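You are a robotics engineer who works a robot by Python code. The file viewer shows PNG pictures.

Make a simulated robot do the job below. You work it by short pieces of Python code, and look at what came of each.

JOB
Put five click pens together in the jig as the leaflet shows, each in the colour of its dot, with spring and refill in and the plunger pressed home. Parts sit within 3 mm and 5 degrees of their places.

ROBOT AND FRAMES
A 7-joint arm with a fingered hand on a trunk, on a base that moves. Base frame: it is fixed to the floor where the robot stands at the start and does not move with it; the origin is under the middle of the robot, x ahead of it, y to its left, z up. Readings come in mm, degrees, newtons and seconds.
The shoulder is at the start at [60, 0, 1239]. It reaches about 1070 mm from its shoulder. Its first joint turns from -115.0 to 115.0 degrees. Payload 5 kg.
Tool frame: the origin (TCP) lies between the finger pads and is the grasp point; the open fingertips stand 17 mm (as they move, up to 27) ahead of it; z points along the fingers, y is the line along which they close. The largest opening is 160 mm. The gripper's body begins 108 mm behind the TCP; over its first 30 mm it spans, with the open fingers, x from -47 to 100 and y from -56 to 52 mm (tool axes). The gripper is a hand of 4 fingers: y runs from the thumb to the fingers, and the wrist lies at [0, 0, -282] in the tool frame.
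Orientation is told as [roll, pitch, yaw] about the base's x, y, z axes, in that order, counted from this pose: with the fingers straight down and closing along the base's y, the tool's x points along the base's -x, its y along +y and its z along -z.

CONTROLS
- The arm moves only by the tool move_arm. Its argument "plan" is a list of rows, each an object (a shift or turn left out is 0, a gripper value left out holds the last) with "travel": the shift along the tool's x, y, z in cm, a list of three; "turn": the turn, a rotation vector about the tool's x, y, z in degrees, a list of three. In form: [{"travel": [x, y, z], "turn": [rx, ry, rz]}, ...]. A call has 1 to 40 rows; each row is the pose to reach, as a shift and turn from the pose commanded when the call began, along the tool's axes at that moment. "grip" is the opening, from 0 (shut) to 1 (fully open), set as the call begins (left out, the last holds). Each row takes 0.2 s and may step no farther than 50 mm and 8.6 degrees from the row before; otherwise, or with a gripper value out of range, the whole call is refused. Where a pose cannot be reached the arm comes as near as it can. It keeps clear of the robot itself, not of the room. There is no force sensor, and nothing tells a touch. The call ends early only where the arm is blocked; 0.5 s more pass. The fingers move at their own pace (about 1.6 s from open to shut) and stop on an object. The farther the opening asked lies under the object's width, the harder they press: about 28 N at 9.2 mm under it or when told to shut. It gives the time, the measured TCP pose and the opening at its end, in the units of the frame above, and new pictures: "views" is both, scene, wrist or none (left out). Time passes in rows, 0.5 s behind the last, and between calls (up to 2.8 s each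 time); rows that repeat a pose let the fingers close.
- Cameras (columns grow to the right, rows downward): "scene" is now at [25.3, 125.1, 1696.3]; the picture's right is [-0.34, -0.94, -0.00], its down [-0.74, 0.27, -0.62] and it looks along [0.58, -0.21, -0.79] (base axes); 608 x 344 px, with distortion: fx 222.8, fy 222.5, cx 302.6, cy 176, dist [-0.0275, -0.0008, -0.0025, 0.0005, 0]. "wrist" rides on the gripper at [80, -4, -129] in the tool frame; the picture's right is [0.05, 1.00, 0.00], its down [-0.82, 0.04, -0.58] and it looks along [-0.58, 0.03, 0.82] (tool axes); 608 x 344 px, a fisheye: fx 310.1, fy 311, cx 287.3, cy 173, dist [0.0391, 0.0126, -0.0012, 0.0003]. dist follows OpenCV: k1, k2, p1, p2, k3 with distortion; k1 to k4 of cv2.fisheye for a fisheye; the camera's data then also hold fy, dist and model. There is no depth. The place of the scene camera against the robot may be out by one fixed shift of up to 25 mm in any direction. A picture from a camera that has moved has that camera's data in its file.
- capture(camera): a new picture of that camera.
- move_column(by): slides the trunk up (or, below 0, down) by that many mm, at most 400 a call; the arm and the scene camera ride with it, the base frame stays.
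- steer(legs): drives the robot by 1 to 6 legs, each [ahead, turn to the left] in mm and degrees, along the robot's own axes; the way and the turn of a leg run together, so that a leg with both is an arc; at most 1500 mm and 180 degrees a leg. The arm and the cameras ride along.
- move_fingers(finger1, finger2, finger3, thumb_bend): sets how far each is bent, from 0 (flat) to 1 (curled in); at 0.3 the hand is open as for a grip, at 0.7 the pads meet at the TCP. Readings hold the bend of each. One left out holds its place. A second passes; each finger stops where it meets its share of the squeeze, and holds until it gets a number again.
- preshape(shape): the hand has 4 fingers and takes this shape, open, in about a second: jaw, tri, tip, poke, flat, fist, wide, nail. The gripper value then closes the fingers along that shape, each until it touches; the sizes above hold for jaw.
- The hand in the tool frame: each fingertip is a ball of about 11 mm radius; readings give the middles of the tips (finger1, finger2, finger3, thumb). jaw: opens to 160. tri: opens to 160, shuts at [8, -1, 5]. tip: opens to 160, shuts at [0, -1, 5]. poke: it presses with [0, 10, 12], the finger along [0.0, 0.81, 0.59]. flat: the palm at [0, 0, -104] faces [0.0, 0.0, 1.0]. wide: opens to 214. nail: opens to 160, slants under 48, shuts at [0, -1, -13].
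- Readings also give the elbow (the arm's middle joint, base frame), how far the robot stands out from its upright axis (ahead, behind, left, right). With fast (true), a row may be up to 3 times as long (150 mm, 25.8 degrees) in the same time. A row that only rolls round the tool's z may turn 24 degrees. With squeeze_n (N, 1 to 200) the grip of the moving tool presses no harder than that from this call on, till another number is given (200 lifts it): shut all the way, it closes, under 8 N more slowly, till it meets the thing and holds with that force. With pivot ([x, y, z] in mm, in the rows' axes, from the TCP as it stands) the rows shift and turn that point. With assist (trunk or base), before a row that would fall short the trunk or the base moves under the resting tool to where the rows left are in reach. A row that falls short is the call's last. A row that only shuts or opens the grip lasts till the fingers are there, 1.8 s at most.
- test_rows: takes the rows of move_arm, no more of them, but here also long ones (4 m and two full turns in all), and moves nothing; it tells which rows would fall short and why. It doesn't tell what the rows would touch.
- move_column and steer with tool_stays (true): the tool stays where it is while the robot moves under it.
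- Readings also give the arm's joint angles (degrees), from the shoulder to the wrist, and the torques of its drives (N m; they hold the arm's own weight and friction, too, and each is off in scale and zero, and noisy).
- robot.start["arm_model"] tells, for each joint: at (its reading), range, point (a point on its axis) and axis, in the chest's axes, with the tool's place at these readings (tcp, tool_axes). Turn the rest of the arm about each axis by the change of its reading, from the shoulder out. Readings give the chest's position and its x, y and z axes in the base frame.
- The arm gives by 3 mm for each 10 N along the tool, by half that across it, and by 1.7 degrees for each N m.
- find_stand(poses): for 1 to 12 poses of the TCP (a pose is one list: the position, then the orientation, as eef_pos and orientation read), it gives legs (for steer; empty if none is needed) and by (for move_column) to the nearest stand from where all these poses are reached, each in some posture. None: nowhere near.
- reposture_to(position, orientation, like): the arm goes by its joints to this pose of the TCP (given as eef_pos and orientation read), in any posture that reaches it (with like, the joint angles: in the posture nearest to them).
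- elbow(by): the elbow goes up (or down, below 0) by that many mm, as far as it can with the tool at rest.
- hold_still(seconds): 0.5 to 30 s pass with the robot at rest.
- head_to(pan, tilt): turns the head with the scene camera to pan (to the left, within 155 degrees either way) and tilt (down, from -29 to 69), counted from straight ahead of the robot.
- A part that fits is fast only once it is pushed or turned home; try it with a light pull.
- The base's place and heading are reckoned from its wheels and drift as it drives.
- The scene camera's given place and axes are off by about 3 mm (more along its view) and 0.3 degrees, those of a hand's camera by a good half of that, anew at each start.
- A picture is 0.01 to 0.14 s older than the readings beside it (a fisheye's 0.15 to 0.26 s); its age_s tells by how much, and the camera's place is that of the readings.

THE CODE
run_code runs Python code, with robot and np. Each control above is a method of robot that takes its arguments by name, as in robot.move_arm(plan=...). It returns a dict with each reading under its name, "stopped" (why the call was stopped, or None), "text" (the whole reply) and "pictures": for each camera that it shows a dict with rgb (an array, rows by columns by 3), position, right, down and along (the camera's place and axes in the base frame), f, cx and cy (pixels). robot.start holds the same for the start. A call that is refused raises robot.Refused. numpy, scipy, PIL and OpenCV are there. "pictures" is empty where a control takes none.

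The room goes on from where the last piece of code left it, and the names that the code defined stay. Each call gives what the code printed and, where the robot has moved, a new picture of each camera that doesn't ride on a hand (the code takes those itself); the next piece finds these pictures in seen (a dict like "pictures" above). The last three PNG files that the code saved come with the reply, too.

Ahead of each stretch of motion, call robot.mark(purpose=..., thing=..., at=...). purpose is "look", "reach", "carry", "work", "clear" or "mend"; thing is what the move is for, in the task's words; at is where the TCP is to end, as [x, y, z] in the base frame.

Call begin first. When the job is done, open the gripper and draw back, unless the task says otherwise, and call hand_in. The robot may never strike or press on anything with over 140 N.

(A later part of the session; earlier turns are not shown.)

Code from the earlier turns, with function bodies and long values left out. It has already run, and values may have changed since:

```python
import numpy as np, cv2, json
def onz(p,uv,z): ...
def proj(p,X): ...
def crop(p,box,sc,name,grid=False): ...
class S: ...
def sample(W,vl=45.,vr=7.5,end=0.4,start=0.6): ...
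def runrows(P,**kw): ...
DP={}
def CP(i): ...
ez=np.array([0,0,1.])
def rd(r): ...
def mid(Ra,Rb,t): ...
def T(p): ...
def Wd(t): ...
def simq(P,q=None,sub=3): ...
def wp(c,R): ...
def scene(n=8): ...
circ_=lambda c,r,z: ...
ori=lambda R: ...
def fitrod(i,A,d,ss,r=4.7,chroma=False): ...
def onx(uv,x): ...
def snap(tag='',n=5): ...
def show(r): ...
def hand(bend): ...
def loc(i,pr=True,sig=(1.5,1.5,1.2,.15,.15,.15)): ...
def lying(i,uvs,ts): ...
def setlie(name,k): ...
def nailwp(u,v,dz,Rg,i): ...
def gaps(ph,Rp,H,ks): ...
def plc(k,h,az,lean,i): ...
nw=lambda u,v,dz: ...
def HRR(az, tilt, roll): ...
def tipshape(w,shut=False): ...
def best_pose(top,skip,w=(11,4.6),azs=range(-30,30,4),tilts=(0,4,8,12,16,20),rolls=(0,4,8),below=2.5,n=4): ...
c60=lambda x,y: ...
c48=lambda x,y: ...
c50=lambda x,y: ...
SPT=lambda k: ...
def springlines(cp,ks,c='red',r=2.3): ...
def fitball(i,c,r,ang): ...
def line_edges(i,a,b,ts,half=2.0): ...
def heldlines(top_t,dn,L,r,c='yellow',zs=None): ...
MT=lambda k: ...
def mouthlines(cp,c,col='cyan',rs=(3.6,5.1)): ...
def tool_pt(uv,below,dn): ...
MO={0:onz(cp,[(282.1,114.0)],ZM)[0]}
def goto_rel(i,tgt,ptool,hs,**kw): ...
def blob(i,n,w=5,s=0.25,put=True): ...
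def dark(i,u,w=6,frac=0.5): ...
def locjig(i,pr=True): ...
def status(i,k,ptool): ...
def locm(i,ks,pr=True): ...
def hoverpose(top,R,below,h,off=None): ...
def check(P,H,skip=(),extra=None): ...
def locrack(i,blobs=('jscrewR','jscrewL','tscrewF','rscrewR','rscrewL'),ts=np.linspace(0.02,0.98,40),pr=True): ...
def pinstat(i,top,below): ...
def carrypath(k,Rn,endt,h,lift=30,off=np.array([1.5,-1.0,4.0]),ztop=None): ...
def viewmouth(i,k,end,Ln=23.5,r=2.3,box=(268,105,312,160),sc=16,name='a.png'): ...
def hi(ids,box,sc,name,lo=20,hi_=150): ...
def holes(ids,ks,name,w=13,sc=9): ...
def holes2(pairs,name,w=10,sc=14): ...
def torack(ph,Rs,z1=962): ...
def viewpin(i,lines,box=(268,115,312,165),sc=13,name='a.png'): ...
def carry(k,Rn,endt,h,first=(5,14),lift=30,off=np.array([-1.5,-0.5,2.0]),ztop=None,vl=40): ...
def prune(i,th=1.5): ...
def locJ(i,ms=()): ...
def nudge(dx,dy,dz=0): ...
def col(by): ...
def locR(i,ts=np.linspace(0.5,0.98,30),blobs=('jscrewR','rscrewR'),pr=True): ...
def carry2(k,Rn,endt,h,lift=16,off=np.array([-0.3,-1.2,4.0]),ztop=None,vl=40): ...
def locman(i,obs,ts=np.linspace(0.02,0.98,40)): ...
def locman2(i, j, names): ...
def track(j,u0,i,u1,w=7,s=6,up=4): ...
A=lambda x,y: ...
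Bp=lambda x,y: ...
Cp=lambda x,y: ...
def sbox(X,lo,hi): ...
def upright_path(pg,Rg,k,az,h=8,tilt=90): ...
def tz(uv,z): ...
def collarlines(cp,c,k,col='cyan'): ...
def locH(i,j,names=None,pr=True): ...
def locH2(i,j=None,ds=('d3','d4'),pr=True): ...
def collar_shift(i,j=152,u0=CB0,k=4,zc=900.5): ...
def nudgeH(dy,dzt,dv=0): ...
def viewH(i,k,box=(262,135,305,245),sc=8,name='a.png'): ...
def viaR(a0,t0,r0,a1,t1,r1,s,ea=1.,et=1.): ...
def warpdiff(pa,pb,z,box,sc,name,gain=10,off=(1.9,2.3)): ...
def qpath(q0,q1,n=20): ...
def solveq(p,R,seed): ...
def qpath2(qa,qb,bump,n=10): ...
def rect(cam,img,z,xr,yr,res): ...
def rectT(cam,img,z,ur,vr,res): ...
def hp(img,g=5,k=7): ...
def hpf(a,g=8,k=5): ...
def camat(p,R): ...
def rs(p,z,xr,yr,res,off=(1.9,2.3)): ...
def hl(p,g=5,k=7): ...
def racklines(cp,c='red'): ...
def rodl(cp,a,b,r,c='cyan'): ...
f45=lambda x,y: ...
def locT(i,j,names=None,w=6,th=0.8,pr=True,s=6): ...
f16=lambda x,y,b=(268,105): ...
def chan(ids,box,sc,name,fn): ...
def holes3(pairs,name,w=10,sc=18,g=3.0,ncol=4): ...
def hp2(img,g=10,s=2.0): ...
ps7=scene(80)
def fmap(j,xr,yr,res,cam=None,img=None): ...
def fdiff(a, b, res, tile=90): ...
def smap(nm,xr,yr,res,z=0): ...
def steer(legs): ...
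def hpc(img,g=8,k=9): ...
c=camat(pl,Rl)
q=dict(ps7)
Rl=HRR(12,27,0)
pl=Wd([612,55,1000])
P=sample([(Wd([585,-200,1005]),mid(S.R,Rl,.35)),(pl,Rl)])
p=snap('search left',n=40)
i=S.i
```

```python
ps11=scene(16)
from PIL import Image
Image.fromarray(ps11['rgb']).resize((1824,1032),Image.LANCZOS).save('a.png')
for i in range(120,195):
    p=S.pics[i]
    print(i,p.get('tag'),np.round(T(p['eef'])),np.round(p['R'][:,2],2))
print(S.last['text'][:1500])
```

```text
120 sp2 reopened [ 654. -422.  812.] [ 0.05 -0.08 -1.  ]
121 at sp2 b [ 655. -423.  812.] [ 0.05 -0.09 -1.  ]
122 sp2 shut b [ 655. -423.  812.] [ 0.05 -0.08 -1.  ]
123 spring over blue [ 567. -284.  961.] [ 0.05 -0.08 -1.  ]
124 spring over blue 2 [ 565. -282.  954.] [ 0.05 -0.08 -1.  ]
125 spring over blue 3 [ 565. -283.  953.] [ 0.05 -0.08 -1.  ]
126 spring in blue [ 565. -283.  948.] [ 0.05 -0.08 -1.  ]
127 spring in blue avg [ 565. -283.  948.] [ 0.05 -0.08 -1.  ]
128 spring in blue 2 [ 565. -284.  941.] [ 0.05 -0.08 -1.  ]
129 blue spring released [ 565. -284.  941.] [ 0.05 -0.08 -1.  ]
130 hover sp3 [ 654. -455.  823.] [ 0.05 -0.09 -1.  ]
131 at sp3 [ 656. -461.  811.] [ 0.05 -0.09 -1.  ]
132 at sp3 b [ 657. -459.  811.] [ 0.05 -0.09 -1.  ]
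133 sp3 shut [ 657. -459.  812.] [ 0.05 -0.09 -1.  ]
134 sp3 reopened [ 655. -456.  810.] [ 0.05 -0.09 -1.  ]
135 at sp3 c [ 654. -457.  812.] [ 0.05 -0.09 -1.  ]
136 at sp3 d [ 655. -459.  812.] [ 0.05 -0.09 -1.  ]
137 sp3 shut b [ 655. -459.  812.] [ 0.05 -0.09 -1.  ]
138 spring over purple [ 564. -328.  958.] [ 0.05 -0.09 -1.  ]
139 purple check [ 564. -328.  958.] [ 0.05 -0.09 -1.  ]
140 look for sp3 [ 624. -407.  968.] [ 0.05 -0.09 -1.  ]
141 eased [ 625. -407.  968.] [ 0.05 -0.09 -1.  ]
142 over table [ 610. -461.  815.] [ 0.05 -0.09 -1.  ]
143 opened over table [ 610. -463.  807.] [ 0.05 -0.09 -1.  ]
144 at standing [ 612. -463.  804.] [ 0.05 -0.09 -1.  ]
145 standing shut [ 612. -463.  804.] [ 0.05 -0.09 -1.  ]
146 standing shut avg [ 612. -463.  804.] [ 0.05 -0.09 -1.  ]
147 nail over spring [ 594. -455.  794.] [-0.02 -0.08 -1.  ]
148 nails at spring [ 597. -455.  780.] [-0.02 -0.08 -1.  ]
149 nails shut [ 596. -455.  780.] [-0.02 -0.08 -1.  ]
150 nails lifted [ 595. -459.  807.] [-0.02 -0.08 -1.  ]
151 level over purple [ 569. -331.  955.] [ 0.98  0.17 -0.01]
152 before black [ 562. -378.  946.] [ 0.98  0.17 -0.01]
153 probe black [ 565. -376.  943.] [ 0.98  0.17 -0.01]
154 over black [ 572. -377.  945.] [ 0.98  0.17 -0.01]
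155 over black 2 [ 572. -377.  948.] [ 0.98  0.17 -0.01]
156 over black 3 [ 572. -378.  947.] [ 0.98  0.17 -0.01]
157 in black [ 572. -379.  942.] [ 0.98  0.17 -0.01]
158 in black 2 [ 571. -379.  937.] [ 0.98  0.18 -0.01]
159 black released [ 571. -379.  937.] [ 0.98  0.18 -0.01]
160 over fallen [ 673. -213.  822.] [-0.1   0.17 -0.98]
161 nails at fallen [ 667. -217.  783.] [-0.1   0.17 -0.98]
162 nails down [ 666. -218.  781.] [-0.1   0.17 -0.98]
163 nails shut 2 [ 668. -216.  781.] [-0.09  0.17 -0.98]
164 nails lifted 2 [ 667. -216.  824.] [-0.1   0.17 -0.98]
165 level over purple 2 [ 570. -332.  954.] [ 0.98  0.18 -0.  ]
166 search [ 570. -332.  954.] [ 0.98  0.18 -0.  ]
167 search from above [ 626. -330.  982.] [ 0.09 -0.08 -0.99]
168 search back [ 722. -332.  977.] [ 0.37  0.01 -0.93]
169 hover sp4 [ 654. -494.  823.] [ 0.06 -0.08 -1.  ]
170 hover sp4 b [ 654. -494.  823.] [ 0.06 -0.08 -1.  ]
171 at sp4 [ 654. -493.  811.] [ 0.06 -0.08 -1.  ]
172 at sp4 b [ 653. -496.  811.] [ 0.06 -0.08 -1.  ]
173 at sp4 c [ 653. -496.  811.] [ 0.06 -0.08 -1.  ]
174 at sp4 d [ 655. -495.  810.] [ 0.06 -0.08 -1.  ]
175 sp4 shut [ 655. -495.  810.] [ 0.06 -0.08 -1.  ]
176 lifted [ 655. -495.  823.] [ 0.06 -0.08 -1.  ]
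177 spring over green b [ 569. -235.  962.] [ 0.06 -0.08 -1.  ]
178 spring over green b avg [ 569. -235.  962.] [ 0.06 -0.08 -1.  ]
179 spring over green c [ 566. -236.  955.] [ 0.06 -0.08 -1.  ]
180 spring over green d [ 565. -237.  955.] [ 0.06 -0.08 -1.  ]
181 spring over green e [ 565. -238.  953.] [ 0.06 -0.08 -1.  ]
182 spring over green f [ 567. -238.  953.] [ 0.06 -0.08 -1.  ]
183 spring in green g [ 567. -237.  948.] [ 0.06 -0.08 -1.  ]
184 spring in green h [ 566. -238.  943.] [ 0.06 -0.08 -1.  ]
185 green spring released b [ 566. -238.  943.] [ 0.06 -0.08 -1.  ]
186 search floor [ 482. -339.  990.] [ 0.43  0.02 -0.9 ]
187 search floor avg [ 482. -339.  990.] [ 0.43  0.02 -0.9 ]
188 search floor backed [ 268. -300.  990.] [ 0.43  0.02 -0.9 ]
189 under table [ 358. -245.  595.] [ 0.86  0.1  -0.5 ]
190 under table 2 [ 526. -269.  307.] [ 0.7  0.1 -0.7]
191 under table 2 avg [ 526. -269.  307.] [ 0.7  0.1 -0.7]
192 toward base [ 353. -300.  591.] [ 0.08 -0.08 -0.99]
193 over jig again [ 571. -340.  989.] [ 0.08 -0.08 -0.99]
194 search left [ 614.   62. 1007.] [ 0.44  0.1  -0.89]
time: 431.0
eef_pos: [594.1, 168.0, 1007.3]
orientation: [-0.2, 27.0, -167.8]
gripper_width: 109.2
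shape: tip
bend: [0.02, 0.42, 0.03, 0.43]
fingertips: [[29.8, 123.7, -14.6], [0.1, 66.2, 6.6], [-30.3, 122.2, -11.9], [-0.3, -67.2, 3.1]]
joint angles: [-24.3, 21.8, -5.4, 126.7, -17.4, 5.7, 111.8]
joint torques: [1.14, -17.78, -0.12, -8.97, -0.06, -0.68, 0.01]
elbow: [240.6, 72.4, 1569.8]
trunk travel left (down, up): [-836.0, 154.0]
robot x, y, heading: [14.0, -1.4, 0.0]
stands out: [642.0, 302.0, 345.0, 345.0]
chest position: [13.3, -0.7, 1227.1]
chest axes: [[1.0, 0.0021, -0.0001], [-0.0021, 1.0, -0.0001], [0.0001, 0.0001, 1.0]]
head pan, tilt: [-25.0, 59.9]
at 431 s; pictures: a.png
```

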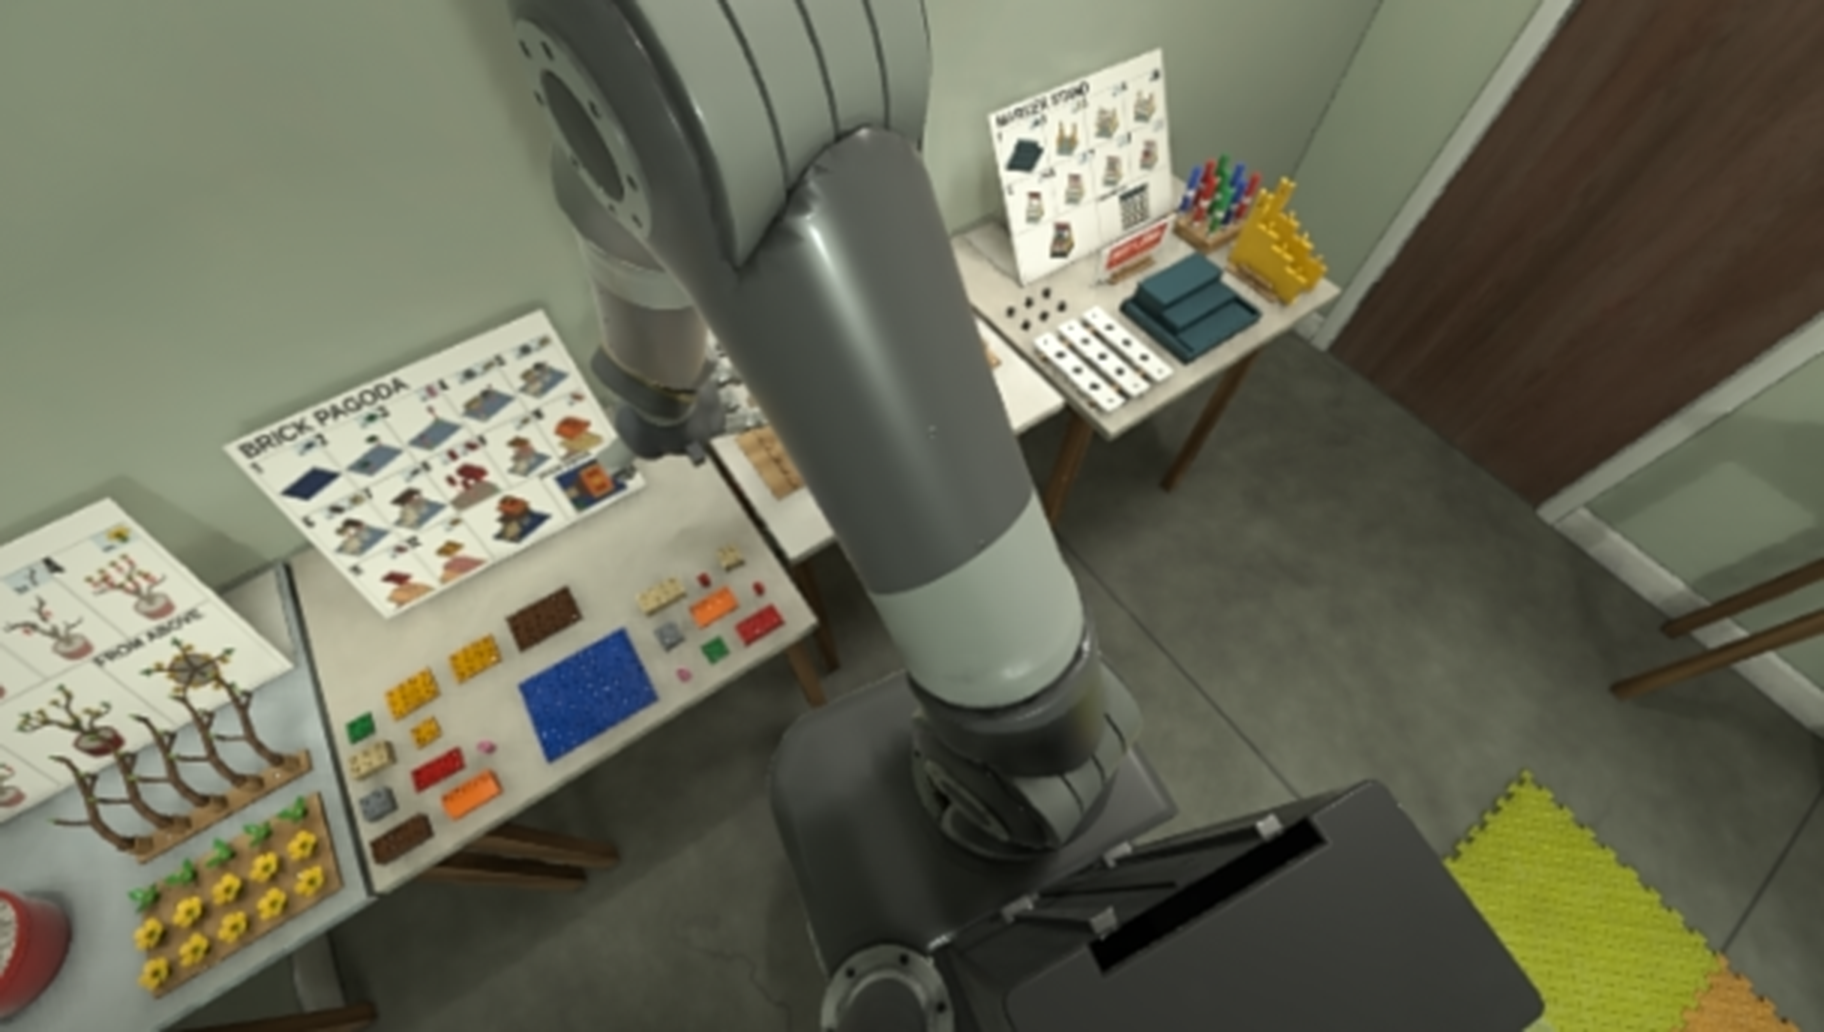

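```python
def tile(ids,fn,sc=1.5,cols=2):
    ims=[Image.fromarray(S.pics[i]['rgb']).resize((int(608*sc),int(344*sc)),Image.LANCZOS) for i in ids]
    rows=(len(ims)+cols-1)//cols
    W=Image.new('RGB',(ims[0].width*cols,ims[0].height*rows))
    for n,im in enumerate(ims): W.paste(im,((n%cols)*im.width,(n//cols)*im.height))
    W.save(fn)
tile([160,163,164,165],'a.png')
tile([166,167,168,193],'b.png')
tile([186,188,192,194],'c.png')
for i in (162,163,164,165): print(i,S.pics[i]['tips'])
```

```text
162 [[30.2, 123.7, -15.0], [0.0, 17.7, -12.3], [-29.7, 125.1, -14.5], [-0.4, -20.1, -15.2]]
163 [[30.0, 111.6, -4.1], [-0.5, 8.4, -11.0], [-30.4, 111.9, -3.8], [0.4, -12.3, -13.9]]
164 [[30.0, 109.8, -3.7], [-0.5, 8.4, -11.0], [-30.4, 110.3, -3.8], [0.4, -12.3, -13.9]]
165 [[30.3, 100.4, 1.8], [0.2, 7.2, -11.1], [-29.6, 100.1, 1.6], [-0.2, -12.4, -13.5]]
at 431 s; pictures: a.png, b.png, c.png
```

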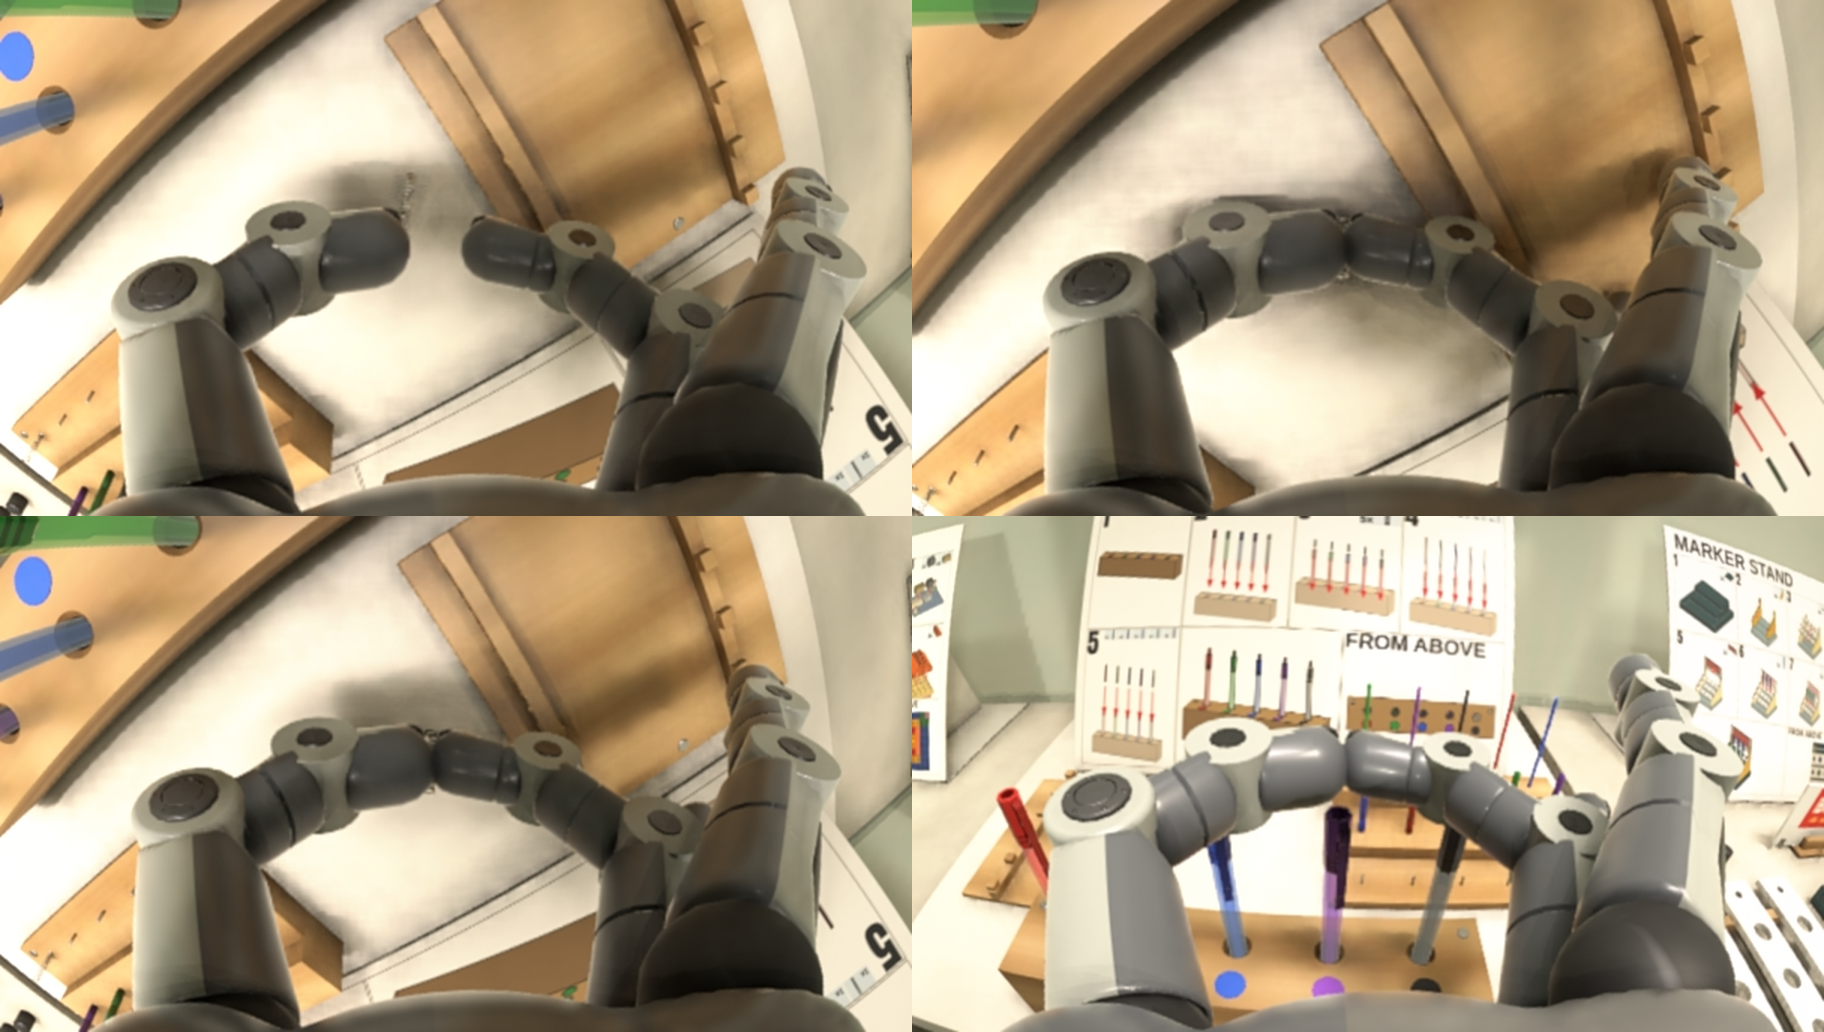

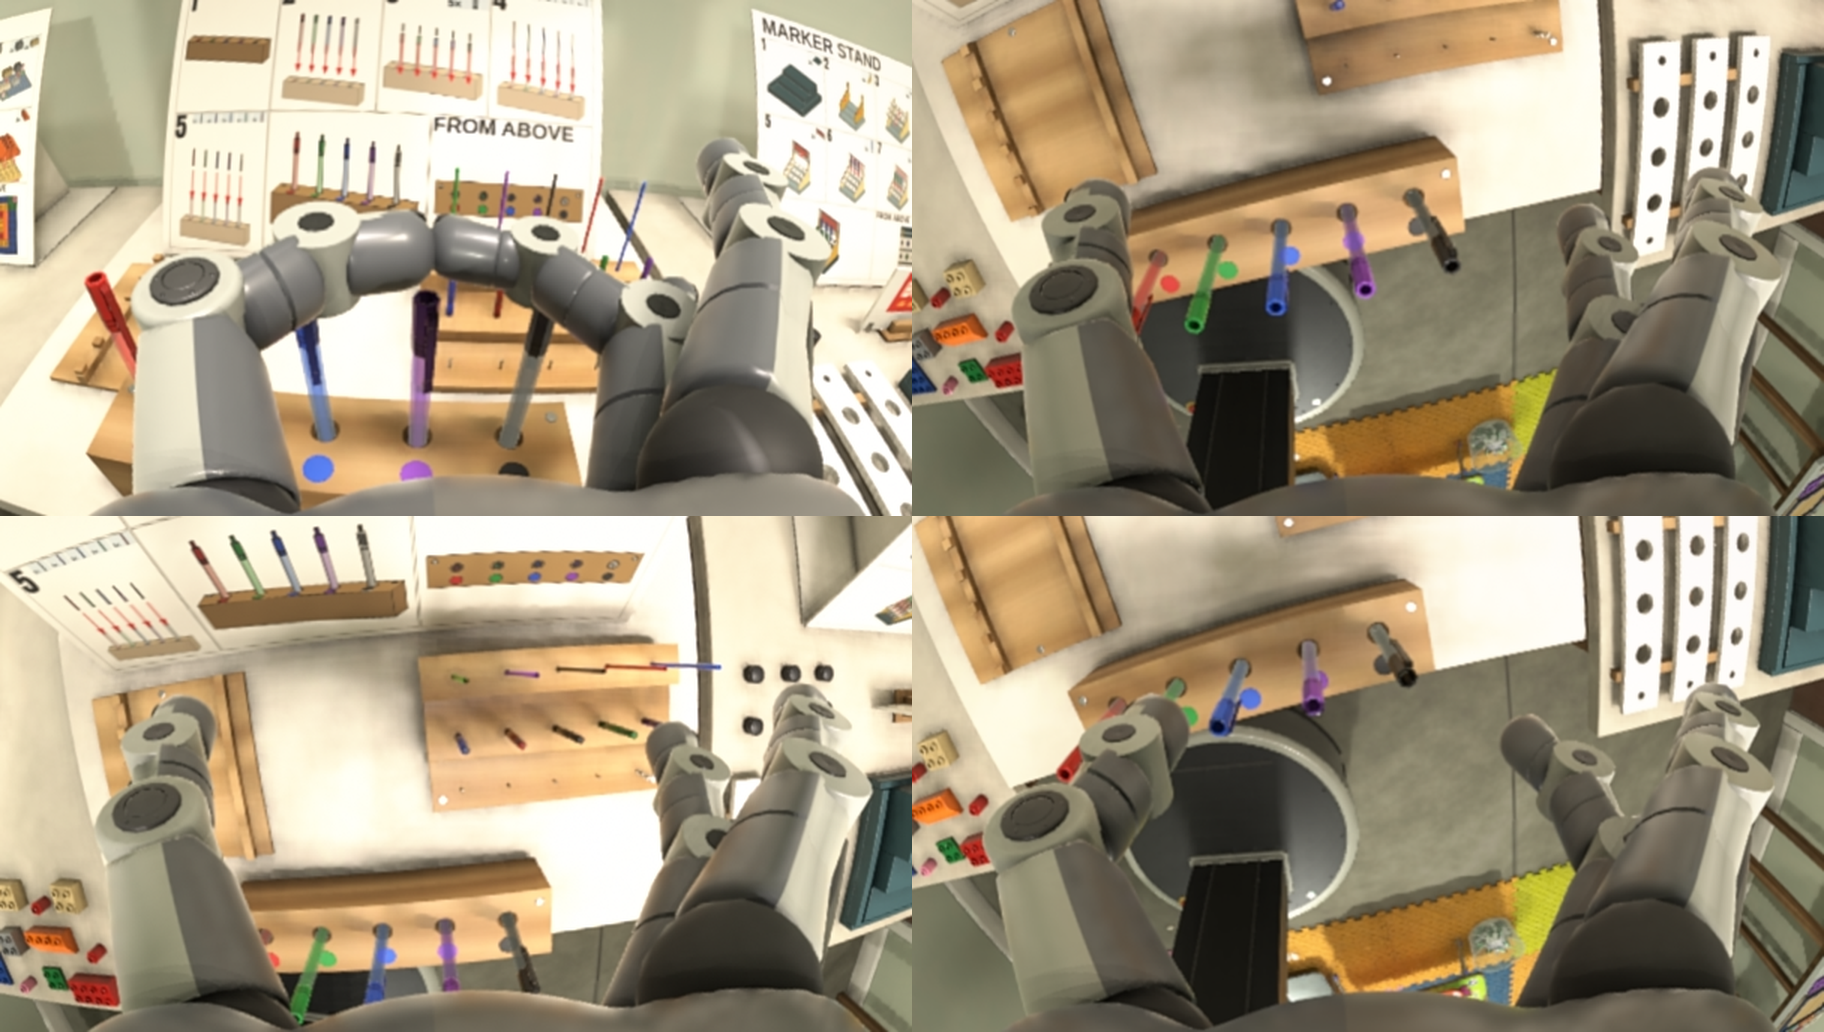

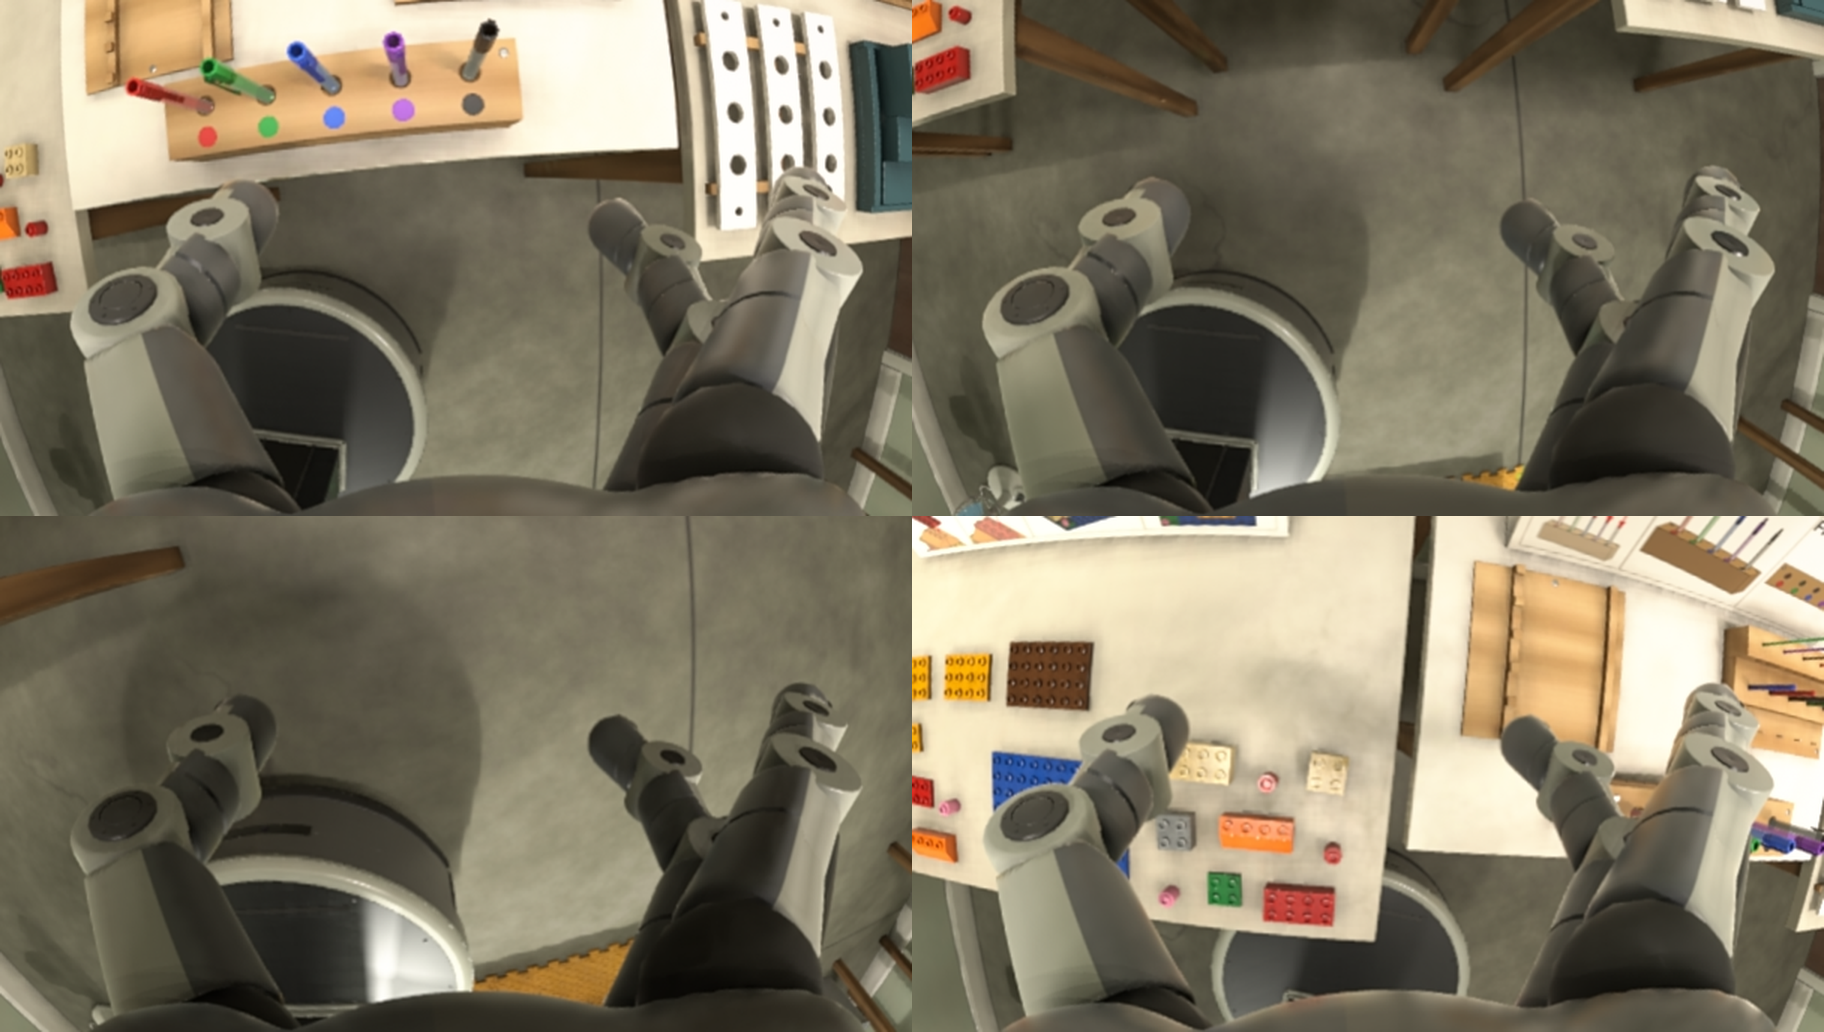

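```python
tile([55,57,189,191],'a.png')
for i in range(48,63):
    p=S.pics[i]; print(i,p.get('tag'),np.round(p['eef']),np.round(p['position']))
for i in range(186,195):
    p=S.pics[i]; print(i,p.get('tag'),np.round(p['eef']),np.round(p['position']),np.round(p['along'],2))
def cr(i,box,sc):
    return Image.fromarray(S.pics[i]['rgb']).crop(box).resize(((box[2]-box[0])*sc,(box[3]-box[1])*sc),Image.BICUBIC)
W=Image.new('RGB',(1600,800))
W.paste(cr(160,(240,100,320,180),10),(0,0));W.paste(cr(147,(240,100,320,180),10),(800,0));W.save('b.png')
print([k for k in dir(S) if not k.startswith('__')])
```

```text
48 black over hole 2 [ 634. -290.  916.] [ 506. -308. 1000.]
49 look dropped 2 [ 630. -180. 1008.] [ 571. -186. 1149.]
50 look floor [ 475. -270.  903.] [ 467. -266. 1056.]
51 after backing [ 257. -270.  902.] [ 248. -269. 1056.]
52 over floor barrel [ 198. -267.   74.] [ 174. -343.  205.]
53 over floor barrel rest [ 198. -267.   74.] [ 174. -343.  205.]
54 nail over floor [ 196. -274.   20.] [ 170. -351.  149.]
55 nail low [ 194. -273.    6.] [ 169. -351.  133.]
56 nail shut [ 192. -272.   -1.] [ 169. -350.  130.]
57 nail lifted [ 194. -271.   23.] [ 169. -349.  151.]
58 nail lifted rest [ 194. -272.   23.] [ 169. -349.  151.]
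59 nail trunk up [ 194. -274.  519.] [ 170. -349.  648.]
60 nail upright [ 367. -277.  951.] [ 241. -297. 1035.]
61 back at table [ 594. -274.  952.] [ 469. -294. 1034.]
62 black at hole [ 628. -268.  916.] [ 502. -286. 1002.]
186 search floor [ 535. -247.  990.] [ 553. -244. 1142.] [-0.17 -0.03 -0.98]
187 search floor avg [ 535. -247.  990.] [ 553. -244. 1142.] [-0.17 -0.03 -0.98]
188 search floor backed [ 317. -248.  990.] [ 337. -243. 1143.] [-0.17 -0.03 -0.98]
189 under table [ 396. -177.  595.] [ 326. -182.  730.] [ 0.42  0.02 -0.91]
190 under table 2 [ 565. -170.  307.] [ 528. -170.  456.] [ 0.18 -0.   -0.98]
191 under table 2 avg [ 565. -170.  307.] [ 528. -170.  456.] [ 0.18 -0.   -0.98]
192 toward base [ 401. -232.  591.] [ 471. -226.  726.] [-0.51 -0.04 -0.86]
193 over jig again [ 623. -233.  989.] [ 693. -225. 1125.] [-0.51 -0.04 -0.86]
194 search left [ 593.  171. 1007.] [ 605.  177. 1159.] [-0.13 -0.06 -0.99]
['R', 'i', 'last', 'off', 'p', 'pics', 'sd']
at 431 s; pictures: a.png, b.png
```

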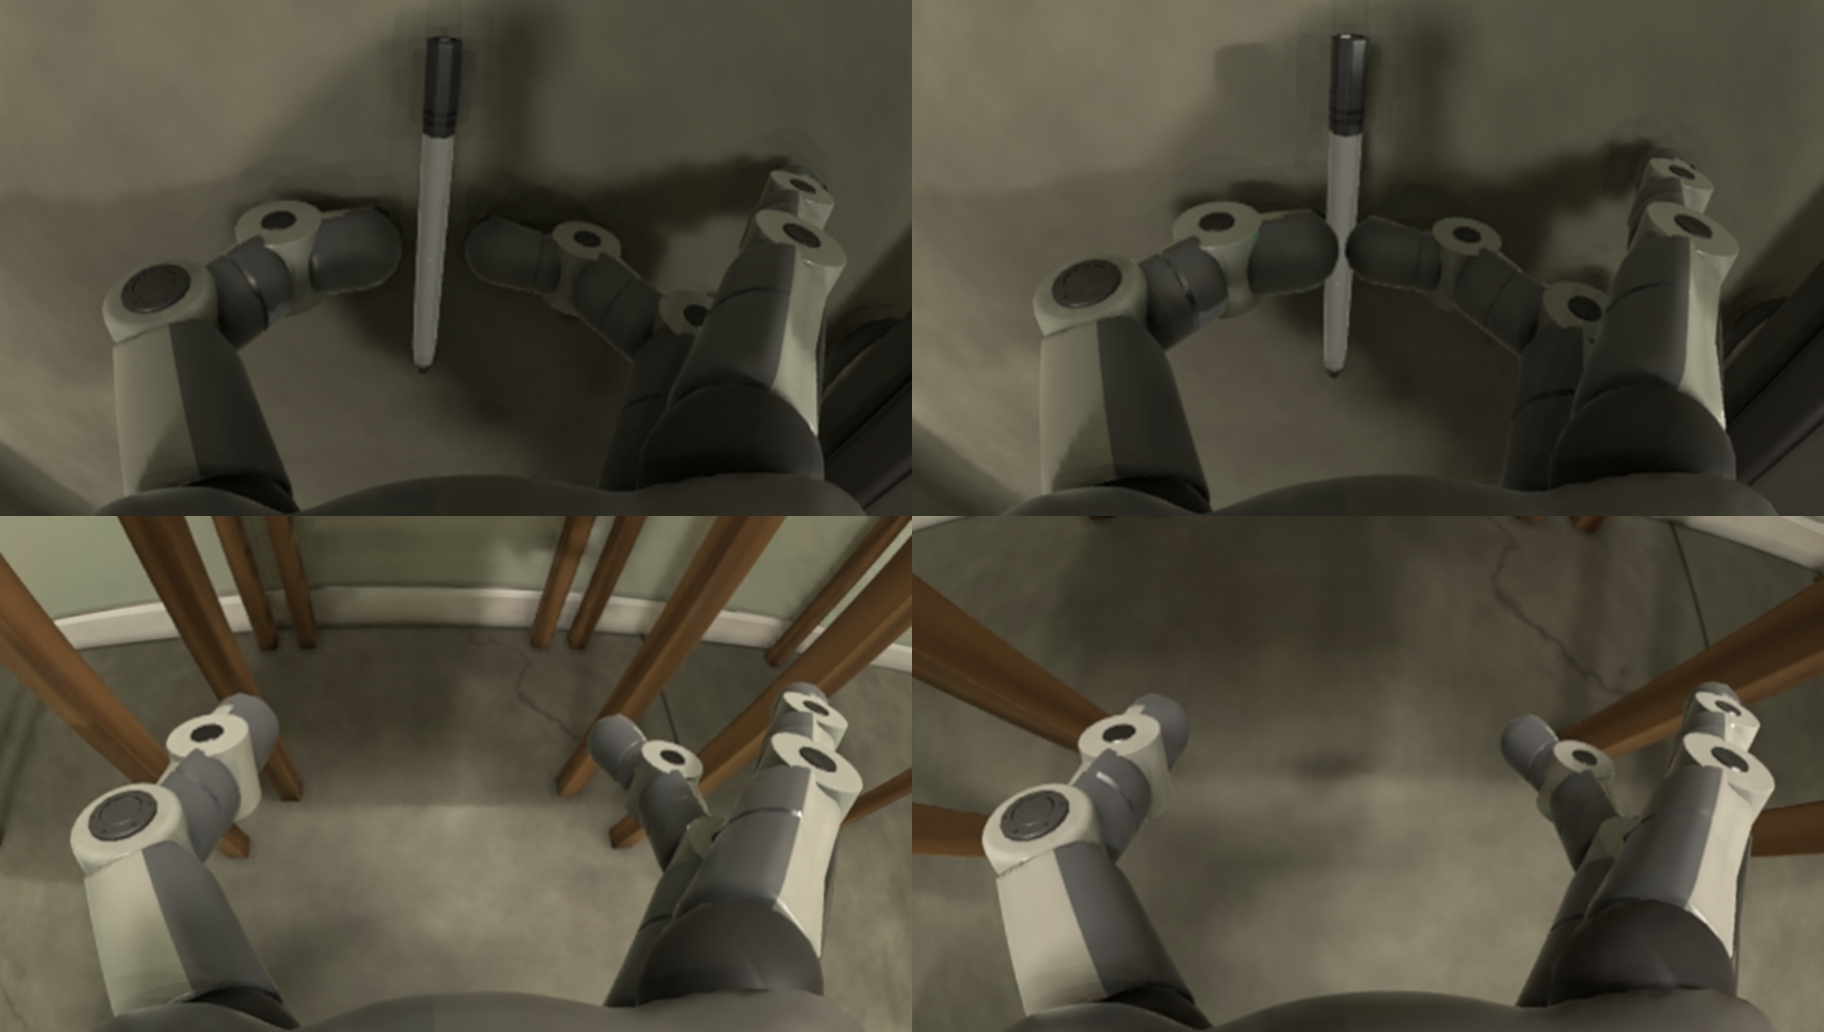

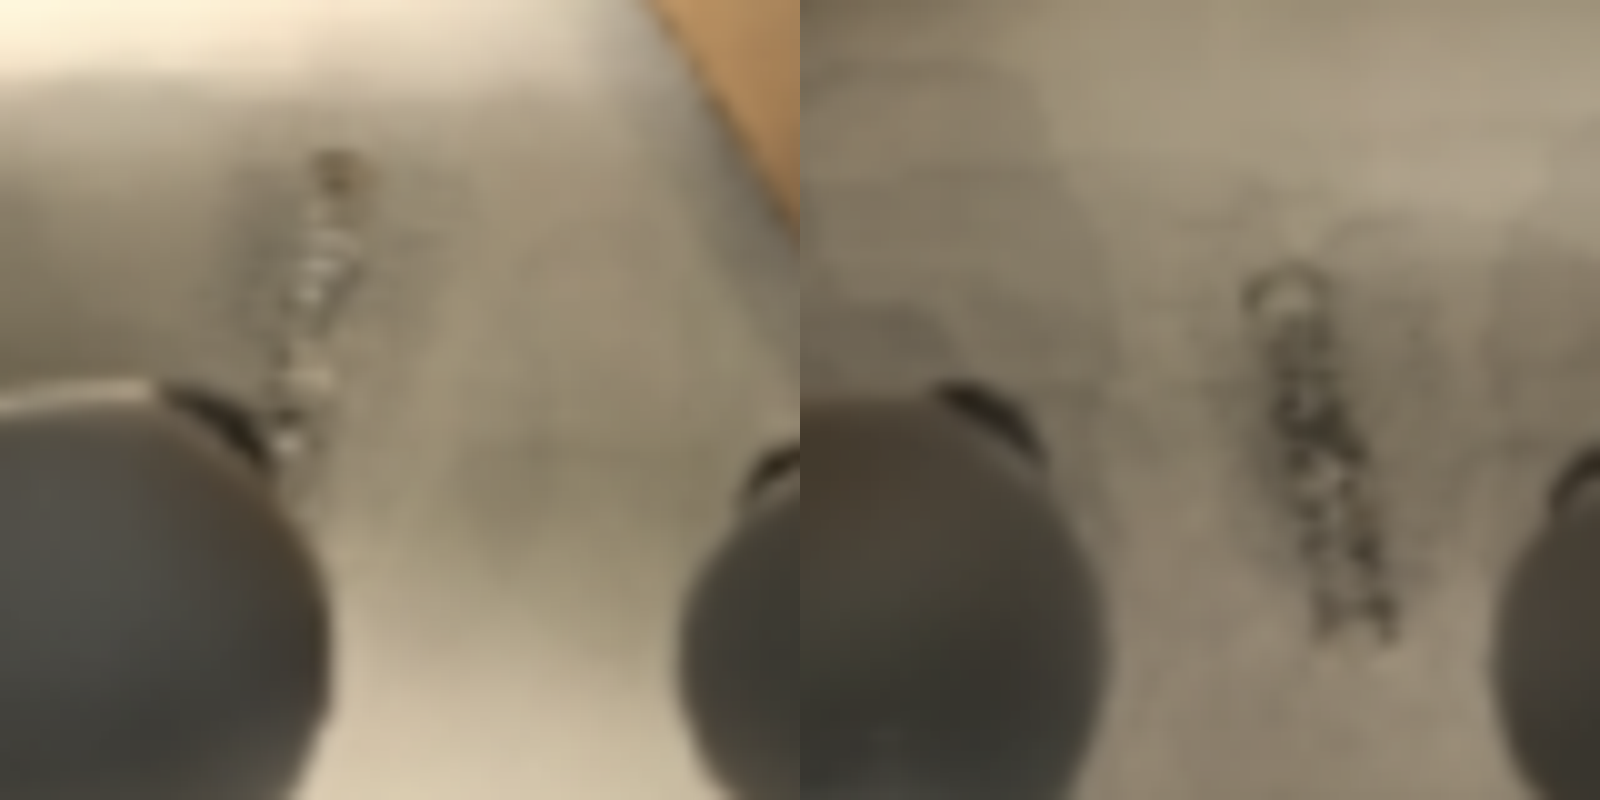

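```python
for i in range(95,120): print(i,S.pics[i]['tag'],np.round(T(S.pics[i]['eef'])))
```

```text
95 at spring1 [ 655. -386.  812.]
96 spring1 shut [ 656. -386.  810.]
97 spring1 lifted [ 654. -386.  844.]
98 spring over red [ 564. -190.  973.]
99 spring at red [ 572. -192.  956.]
100 spring at red 2 [ 570. -192.  952.]
101 spring in red [ 570. -191.  946.]
102 red spring released [ 570. -191.  942.]
103 hover sp0 [ 654. -350.  828.]
104 at sp0 [ 654. -349.  810.]
105 sp0 shut [ 654. -349.  810.]
106 spring over green [ 560. -233.  952.]
107 again [ 560. -233.  952.]
108 spring over green 2 [ 567. -234.  956.]
109 spring over green 3 [ 566. -235.  953.]
110 spring over green 4 [ 566. -234.  953.]
111 spring in green [ 566. -237.  947.]
112 spring in green 2 [ 569. -234.  945.]
113 green check [ 569. -234.  945.]
114 spring in green 3 [ 570. -235.  944.]
115 green spring released [ 571. -237.  941.]
116 green check 2 [ 571. -237.  941.]
117 hover sp2 [ 658. -422.  824.]
118 at sp2 [ 654. -422.  812.]
119 sp2 shut [ 653. -422.  812.]
at 431 s; pictures: none, as the robot has not moved
```

```python
from PIL import ImageDraw
X=Wd([668,-218,783.7])
cells=[]
for i in list(range(108,162))+[167,168,194]:
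    c=CP(i);uv=proj(c,X)[0];d=np.linalg.norm(X-c['position'])
    if 20<uv[0]<588 and 12<uv[1]<324 and (X-c['position'])@np.array(c['along'])>0:
        x,y=int(uv[0]),int(uv[1])
        a=np.pad(S.pics[i]['rgb'],((30,30),(30,30),(0,0)),'edge')[y:y+60,x:x+60]
        im=Image.fromarray(a).resize((240,240),Image.BICUBIC);ImageDraw.Draw(im).text((2,2),f'{i} d{d:.0f}',fill=(255,0,0));cells.append(im)
print(len(cells))
W=Image.new('RGB',(240*8,240*((len(cells)+7)//8)))
for n,im in enumerate(cells): W.paste(im,((n%8)*240,(n//8)*240))
W.save('a.png')
```

```text
32
at 431 s; pictures: a.png
```

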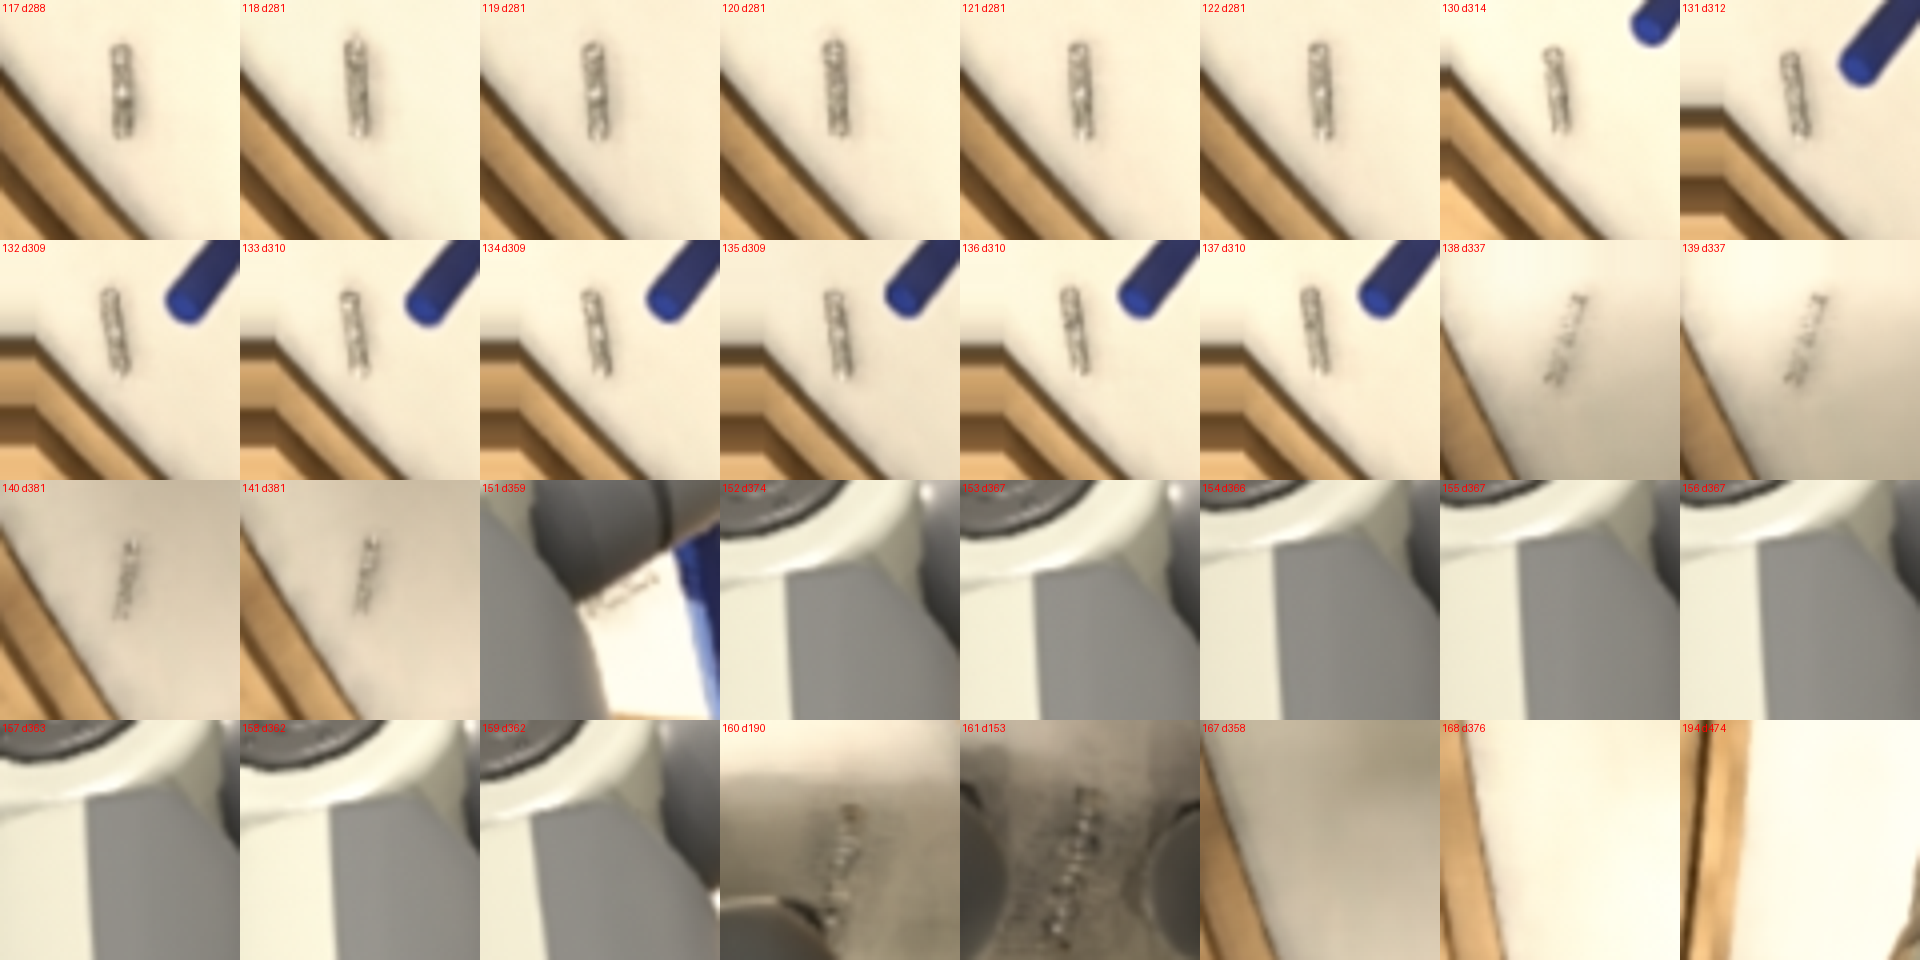

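```python
cells=[]
for i in list(range(138,142))+list(range(151,152))+list(range(165,169))+[177,182,185,186,187,193]:
    c=CP(i)
    for k in (3,):
        X=MO[k];d=X-np.array(c['position']);ang=np.degrees(np.arccos(-d[2]/np.linalg.norm(d)));uv=proj(c,X-ez*15)[0]
        print(i,k,round(ang,1),round(np.linalg.norm(d)),uv.round())
        if 5<uv[0]<600 and 5<uv[1]<340:
            x,y=int(uv[0]),int(uv[1])
            a=np.pad(S.pics[i]['rgb'],((40,40),(40,40),(0,0)),'edge')[y:y+80,x+10:x+70].astype(float)
            a=(255*(a/255)**0.6).astype(np.uint8)
            im=Image.fromarray(a).resize((360,480),Image.BICUBIC);ImageDraw.Draw(im).text((2,2),f'{i} a{ang:.0f}',fill=(255,0,0));cells.append(im)
W=Image.new('RGB',(360*5,480*((len(cells)+4)//5)))
for n,im in enumerate(cells): W.paste(im,((n%5)*360,(n//5)*480))
W.save('a.png')
```

```text
138 3 23.4 183 [287. 117.]
139 3 23.4 183 [287. 117.]
140 3 42.2 238 [220. 215.]
141 3 42.2 238 [220. 215.]
151 3 49.3 168 [284. 220.]
165 3 49.7 166 [284. 219.]
166 3 49.7 166 [284. 219.]
167 3 34.1 234 [300. 182.]
168 3 42.0 276 [301. 318.]
177 3 33.8 208 [420.  88.]
182 3 34.2 199 [423.  88.]
185 3 36.4 190 [431.  94.]
186 3 16.9 227 [264.  33.]
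187 3 16.9 227 [264.  33.]
193 3 21.6 217 [267. 118.]
at 431 s; pictures: a.png
```

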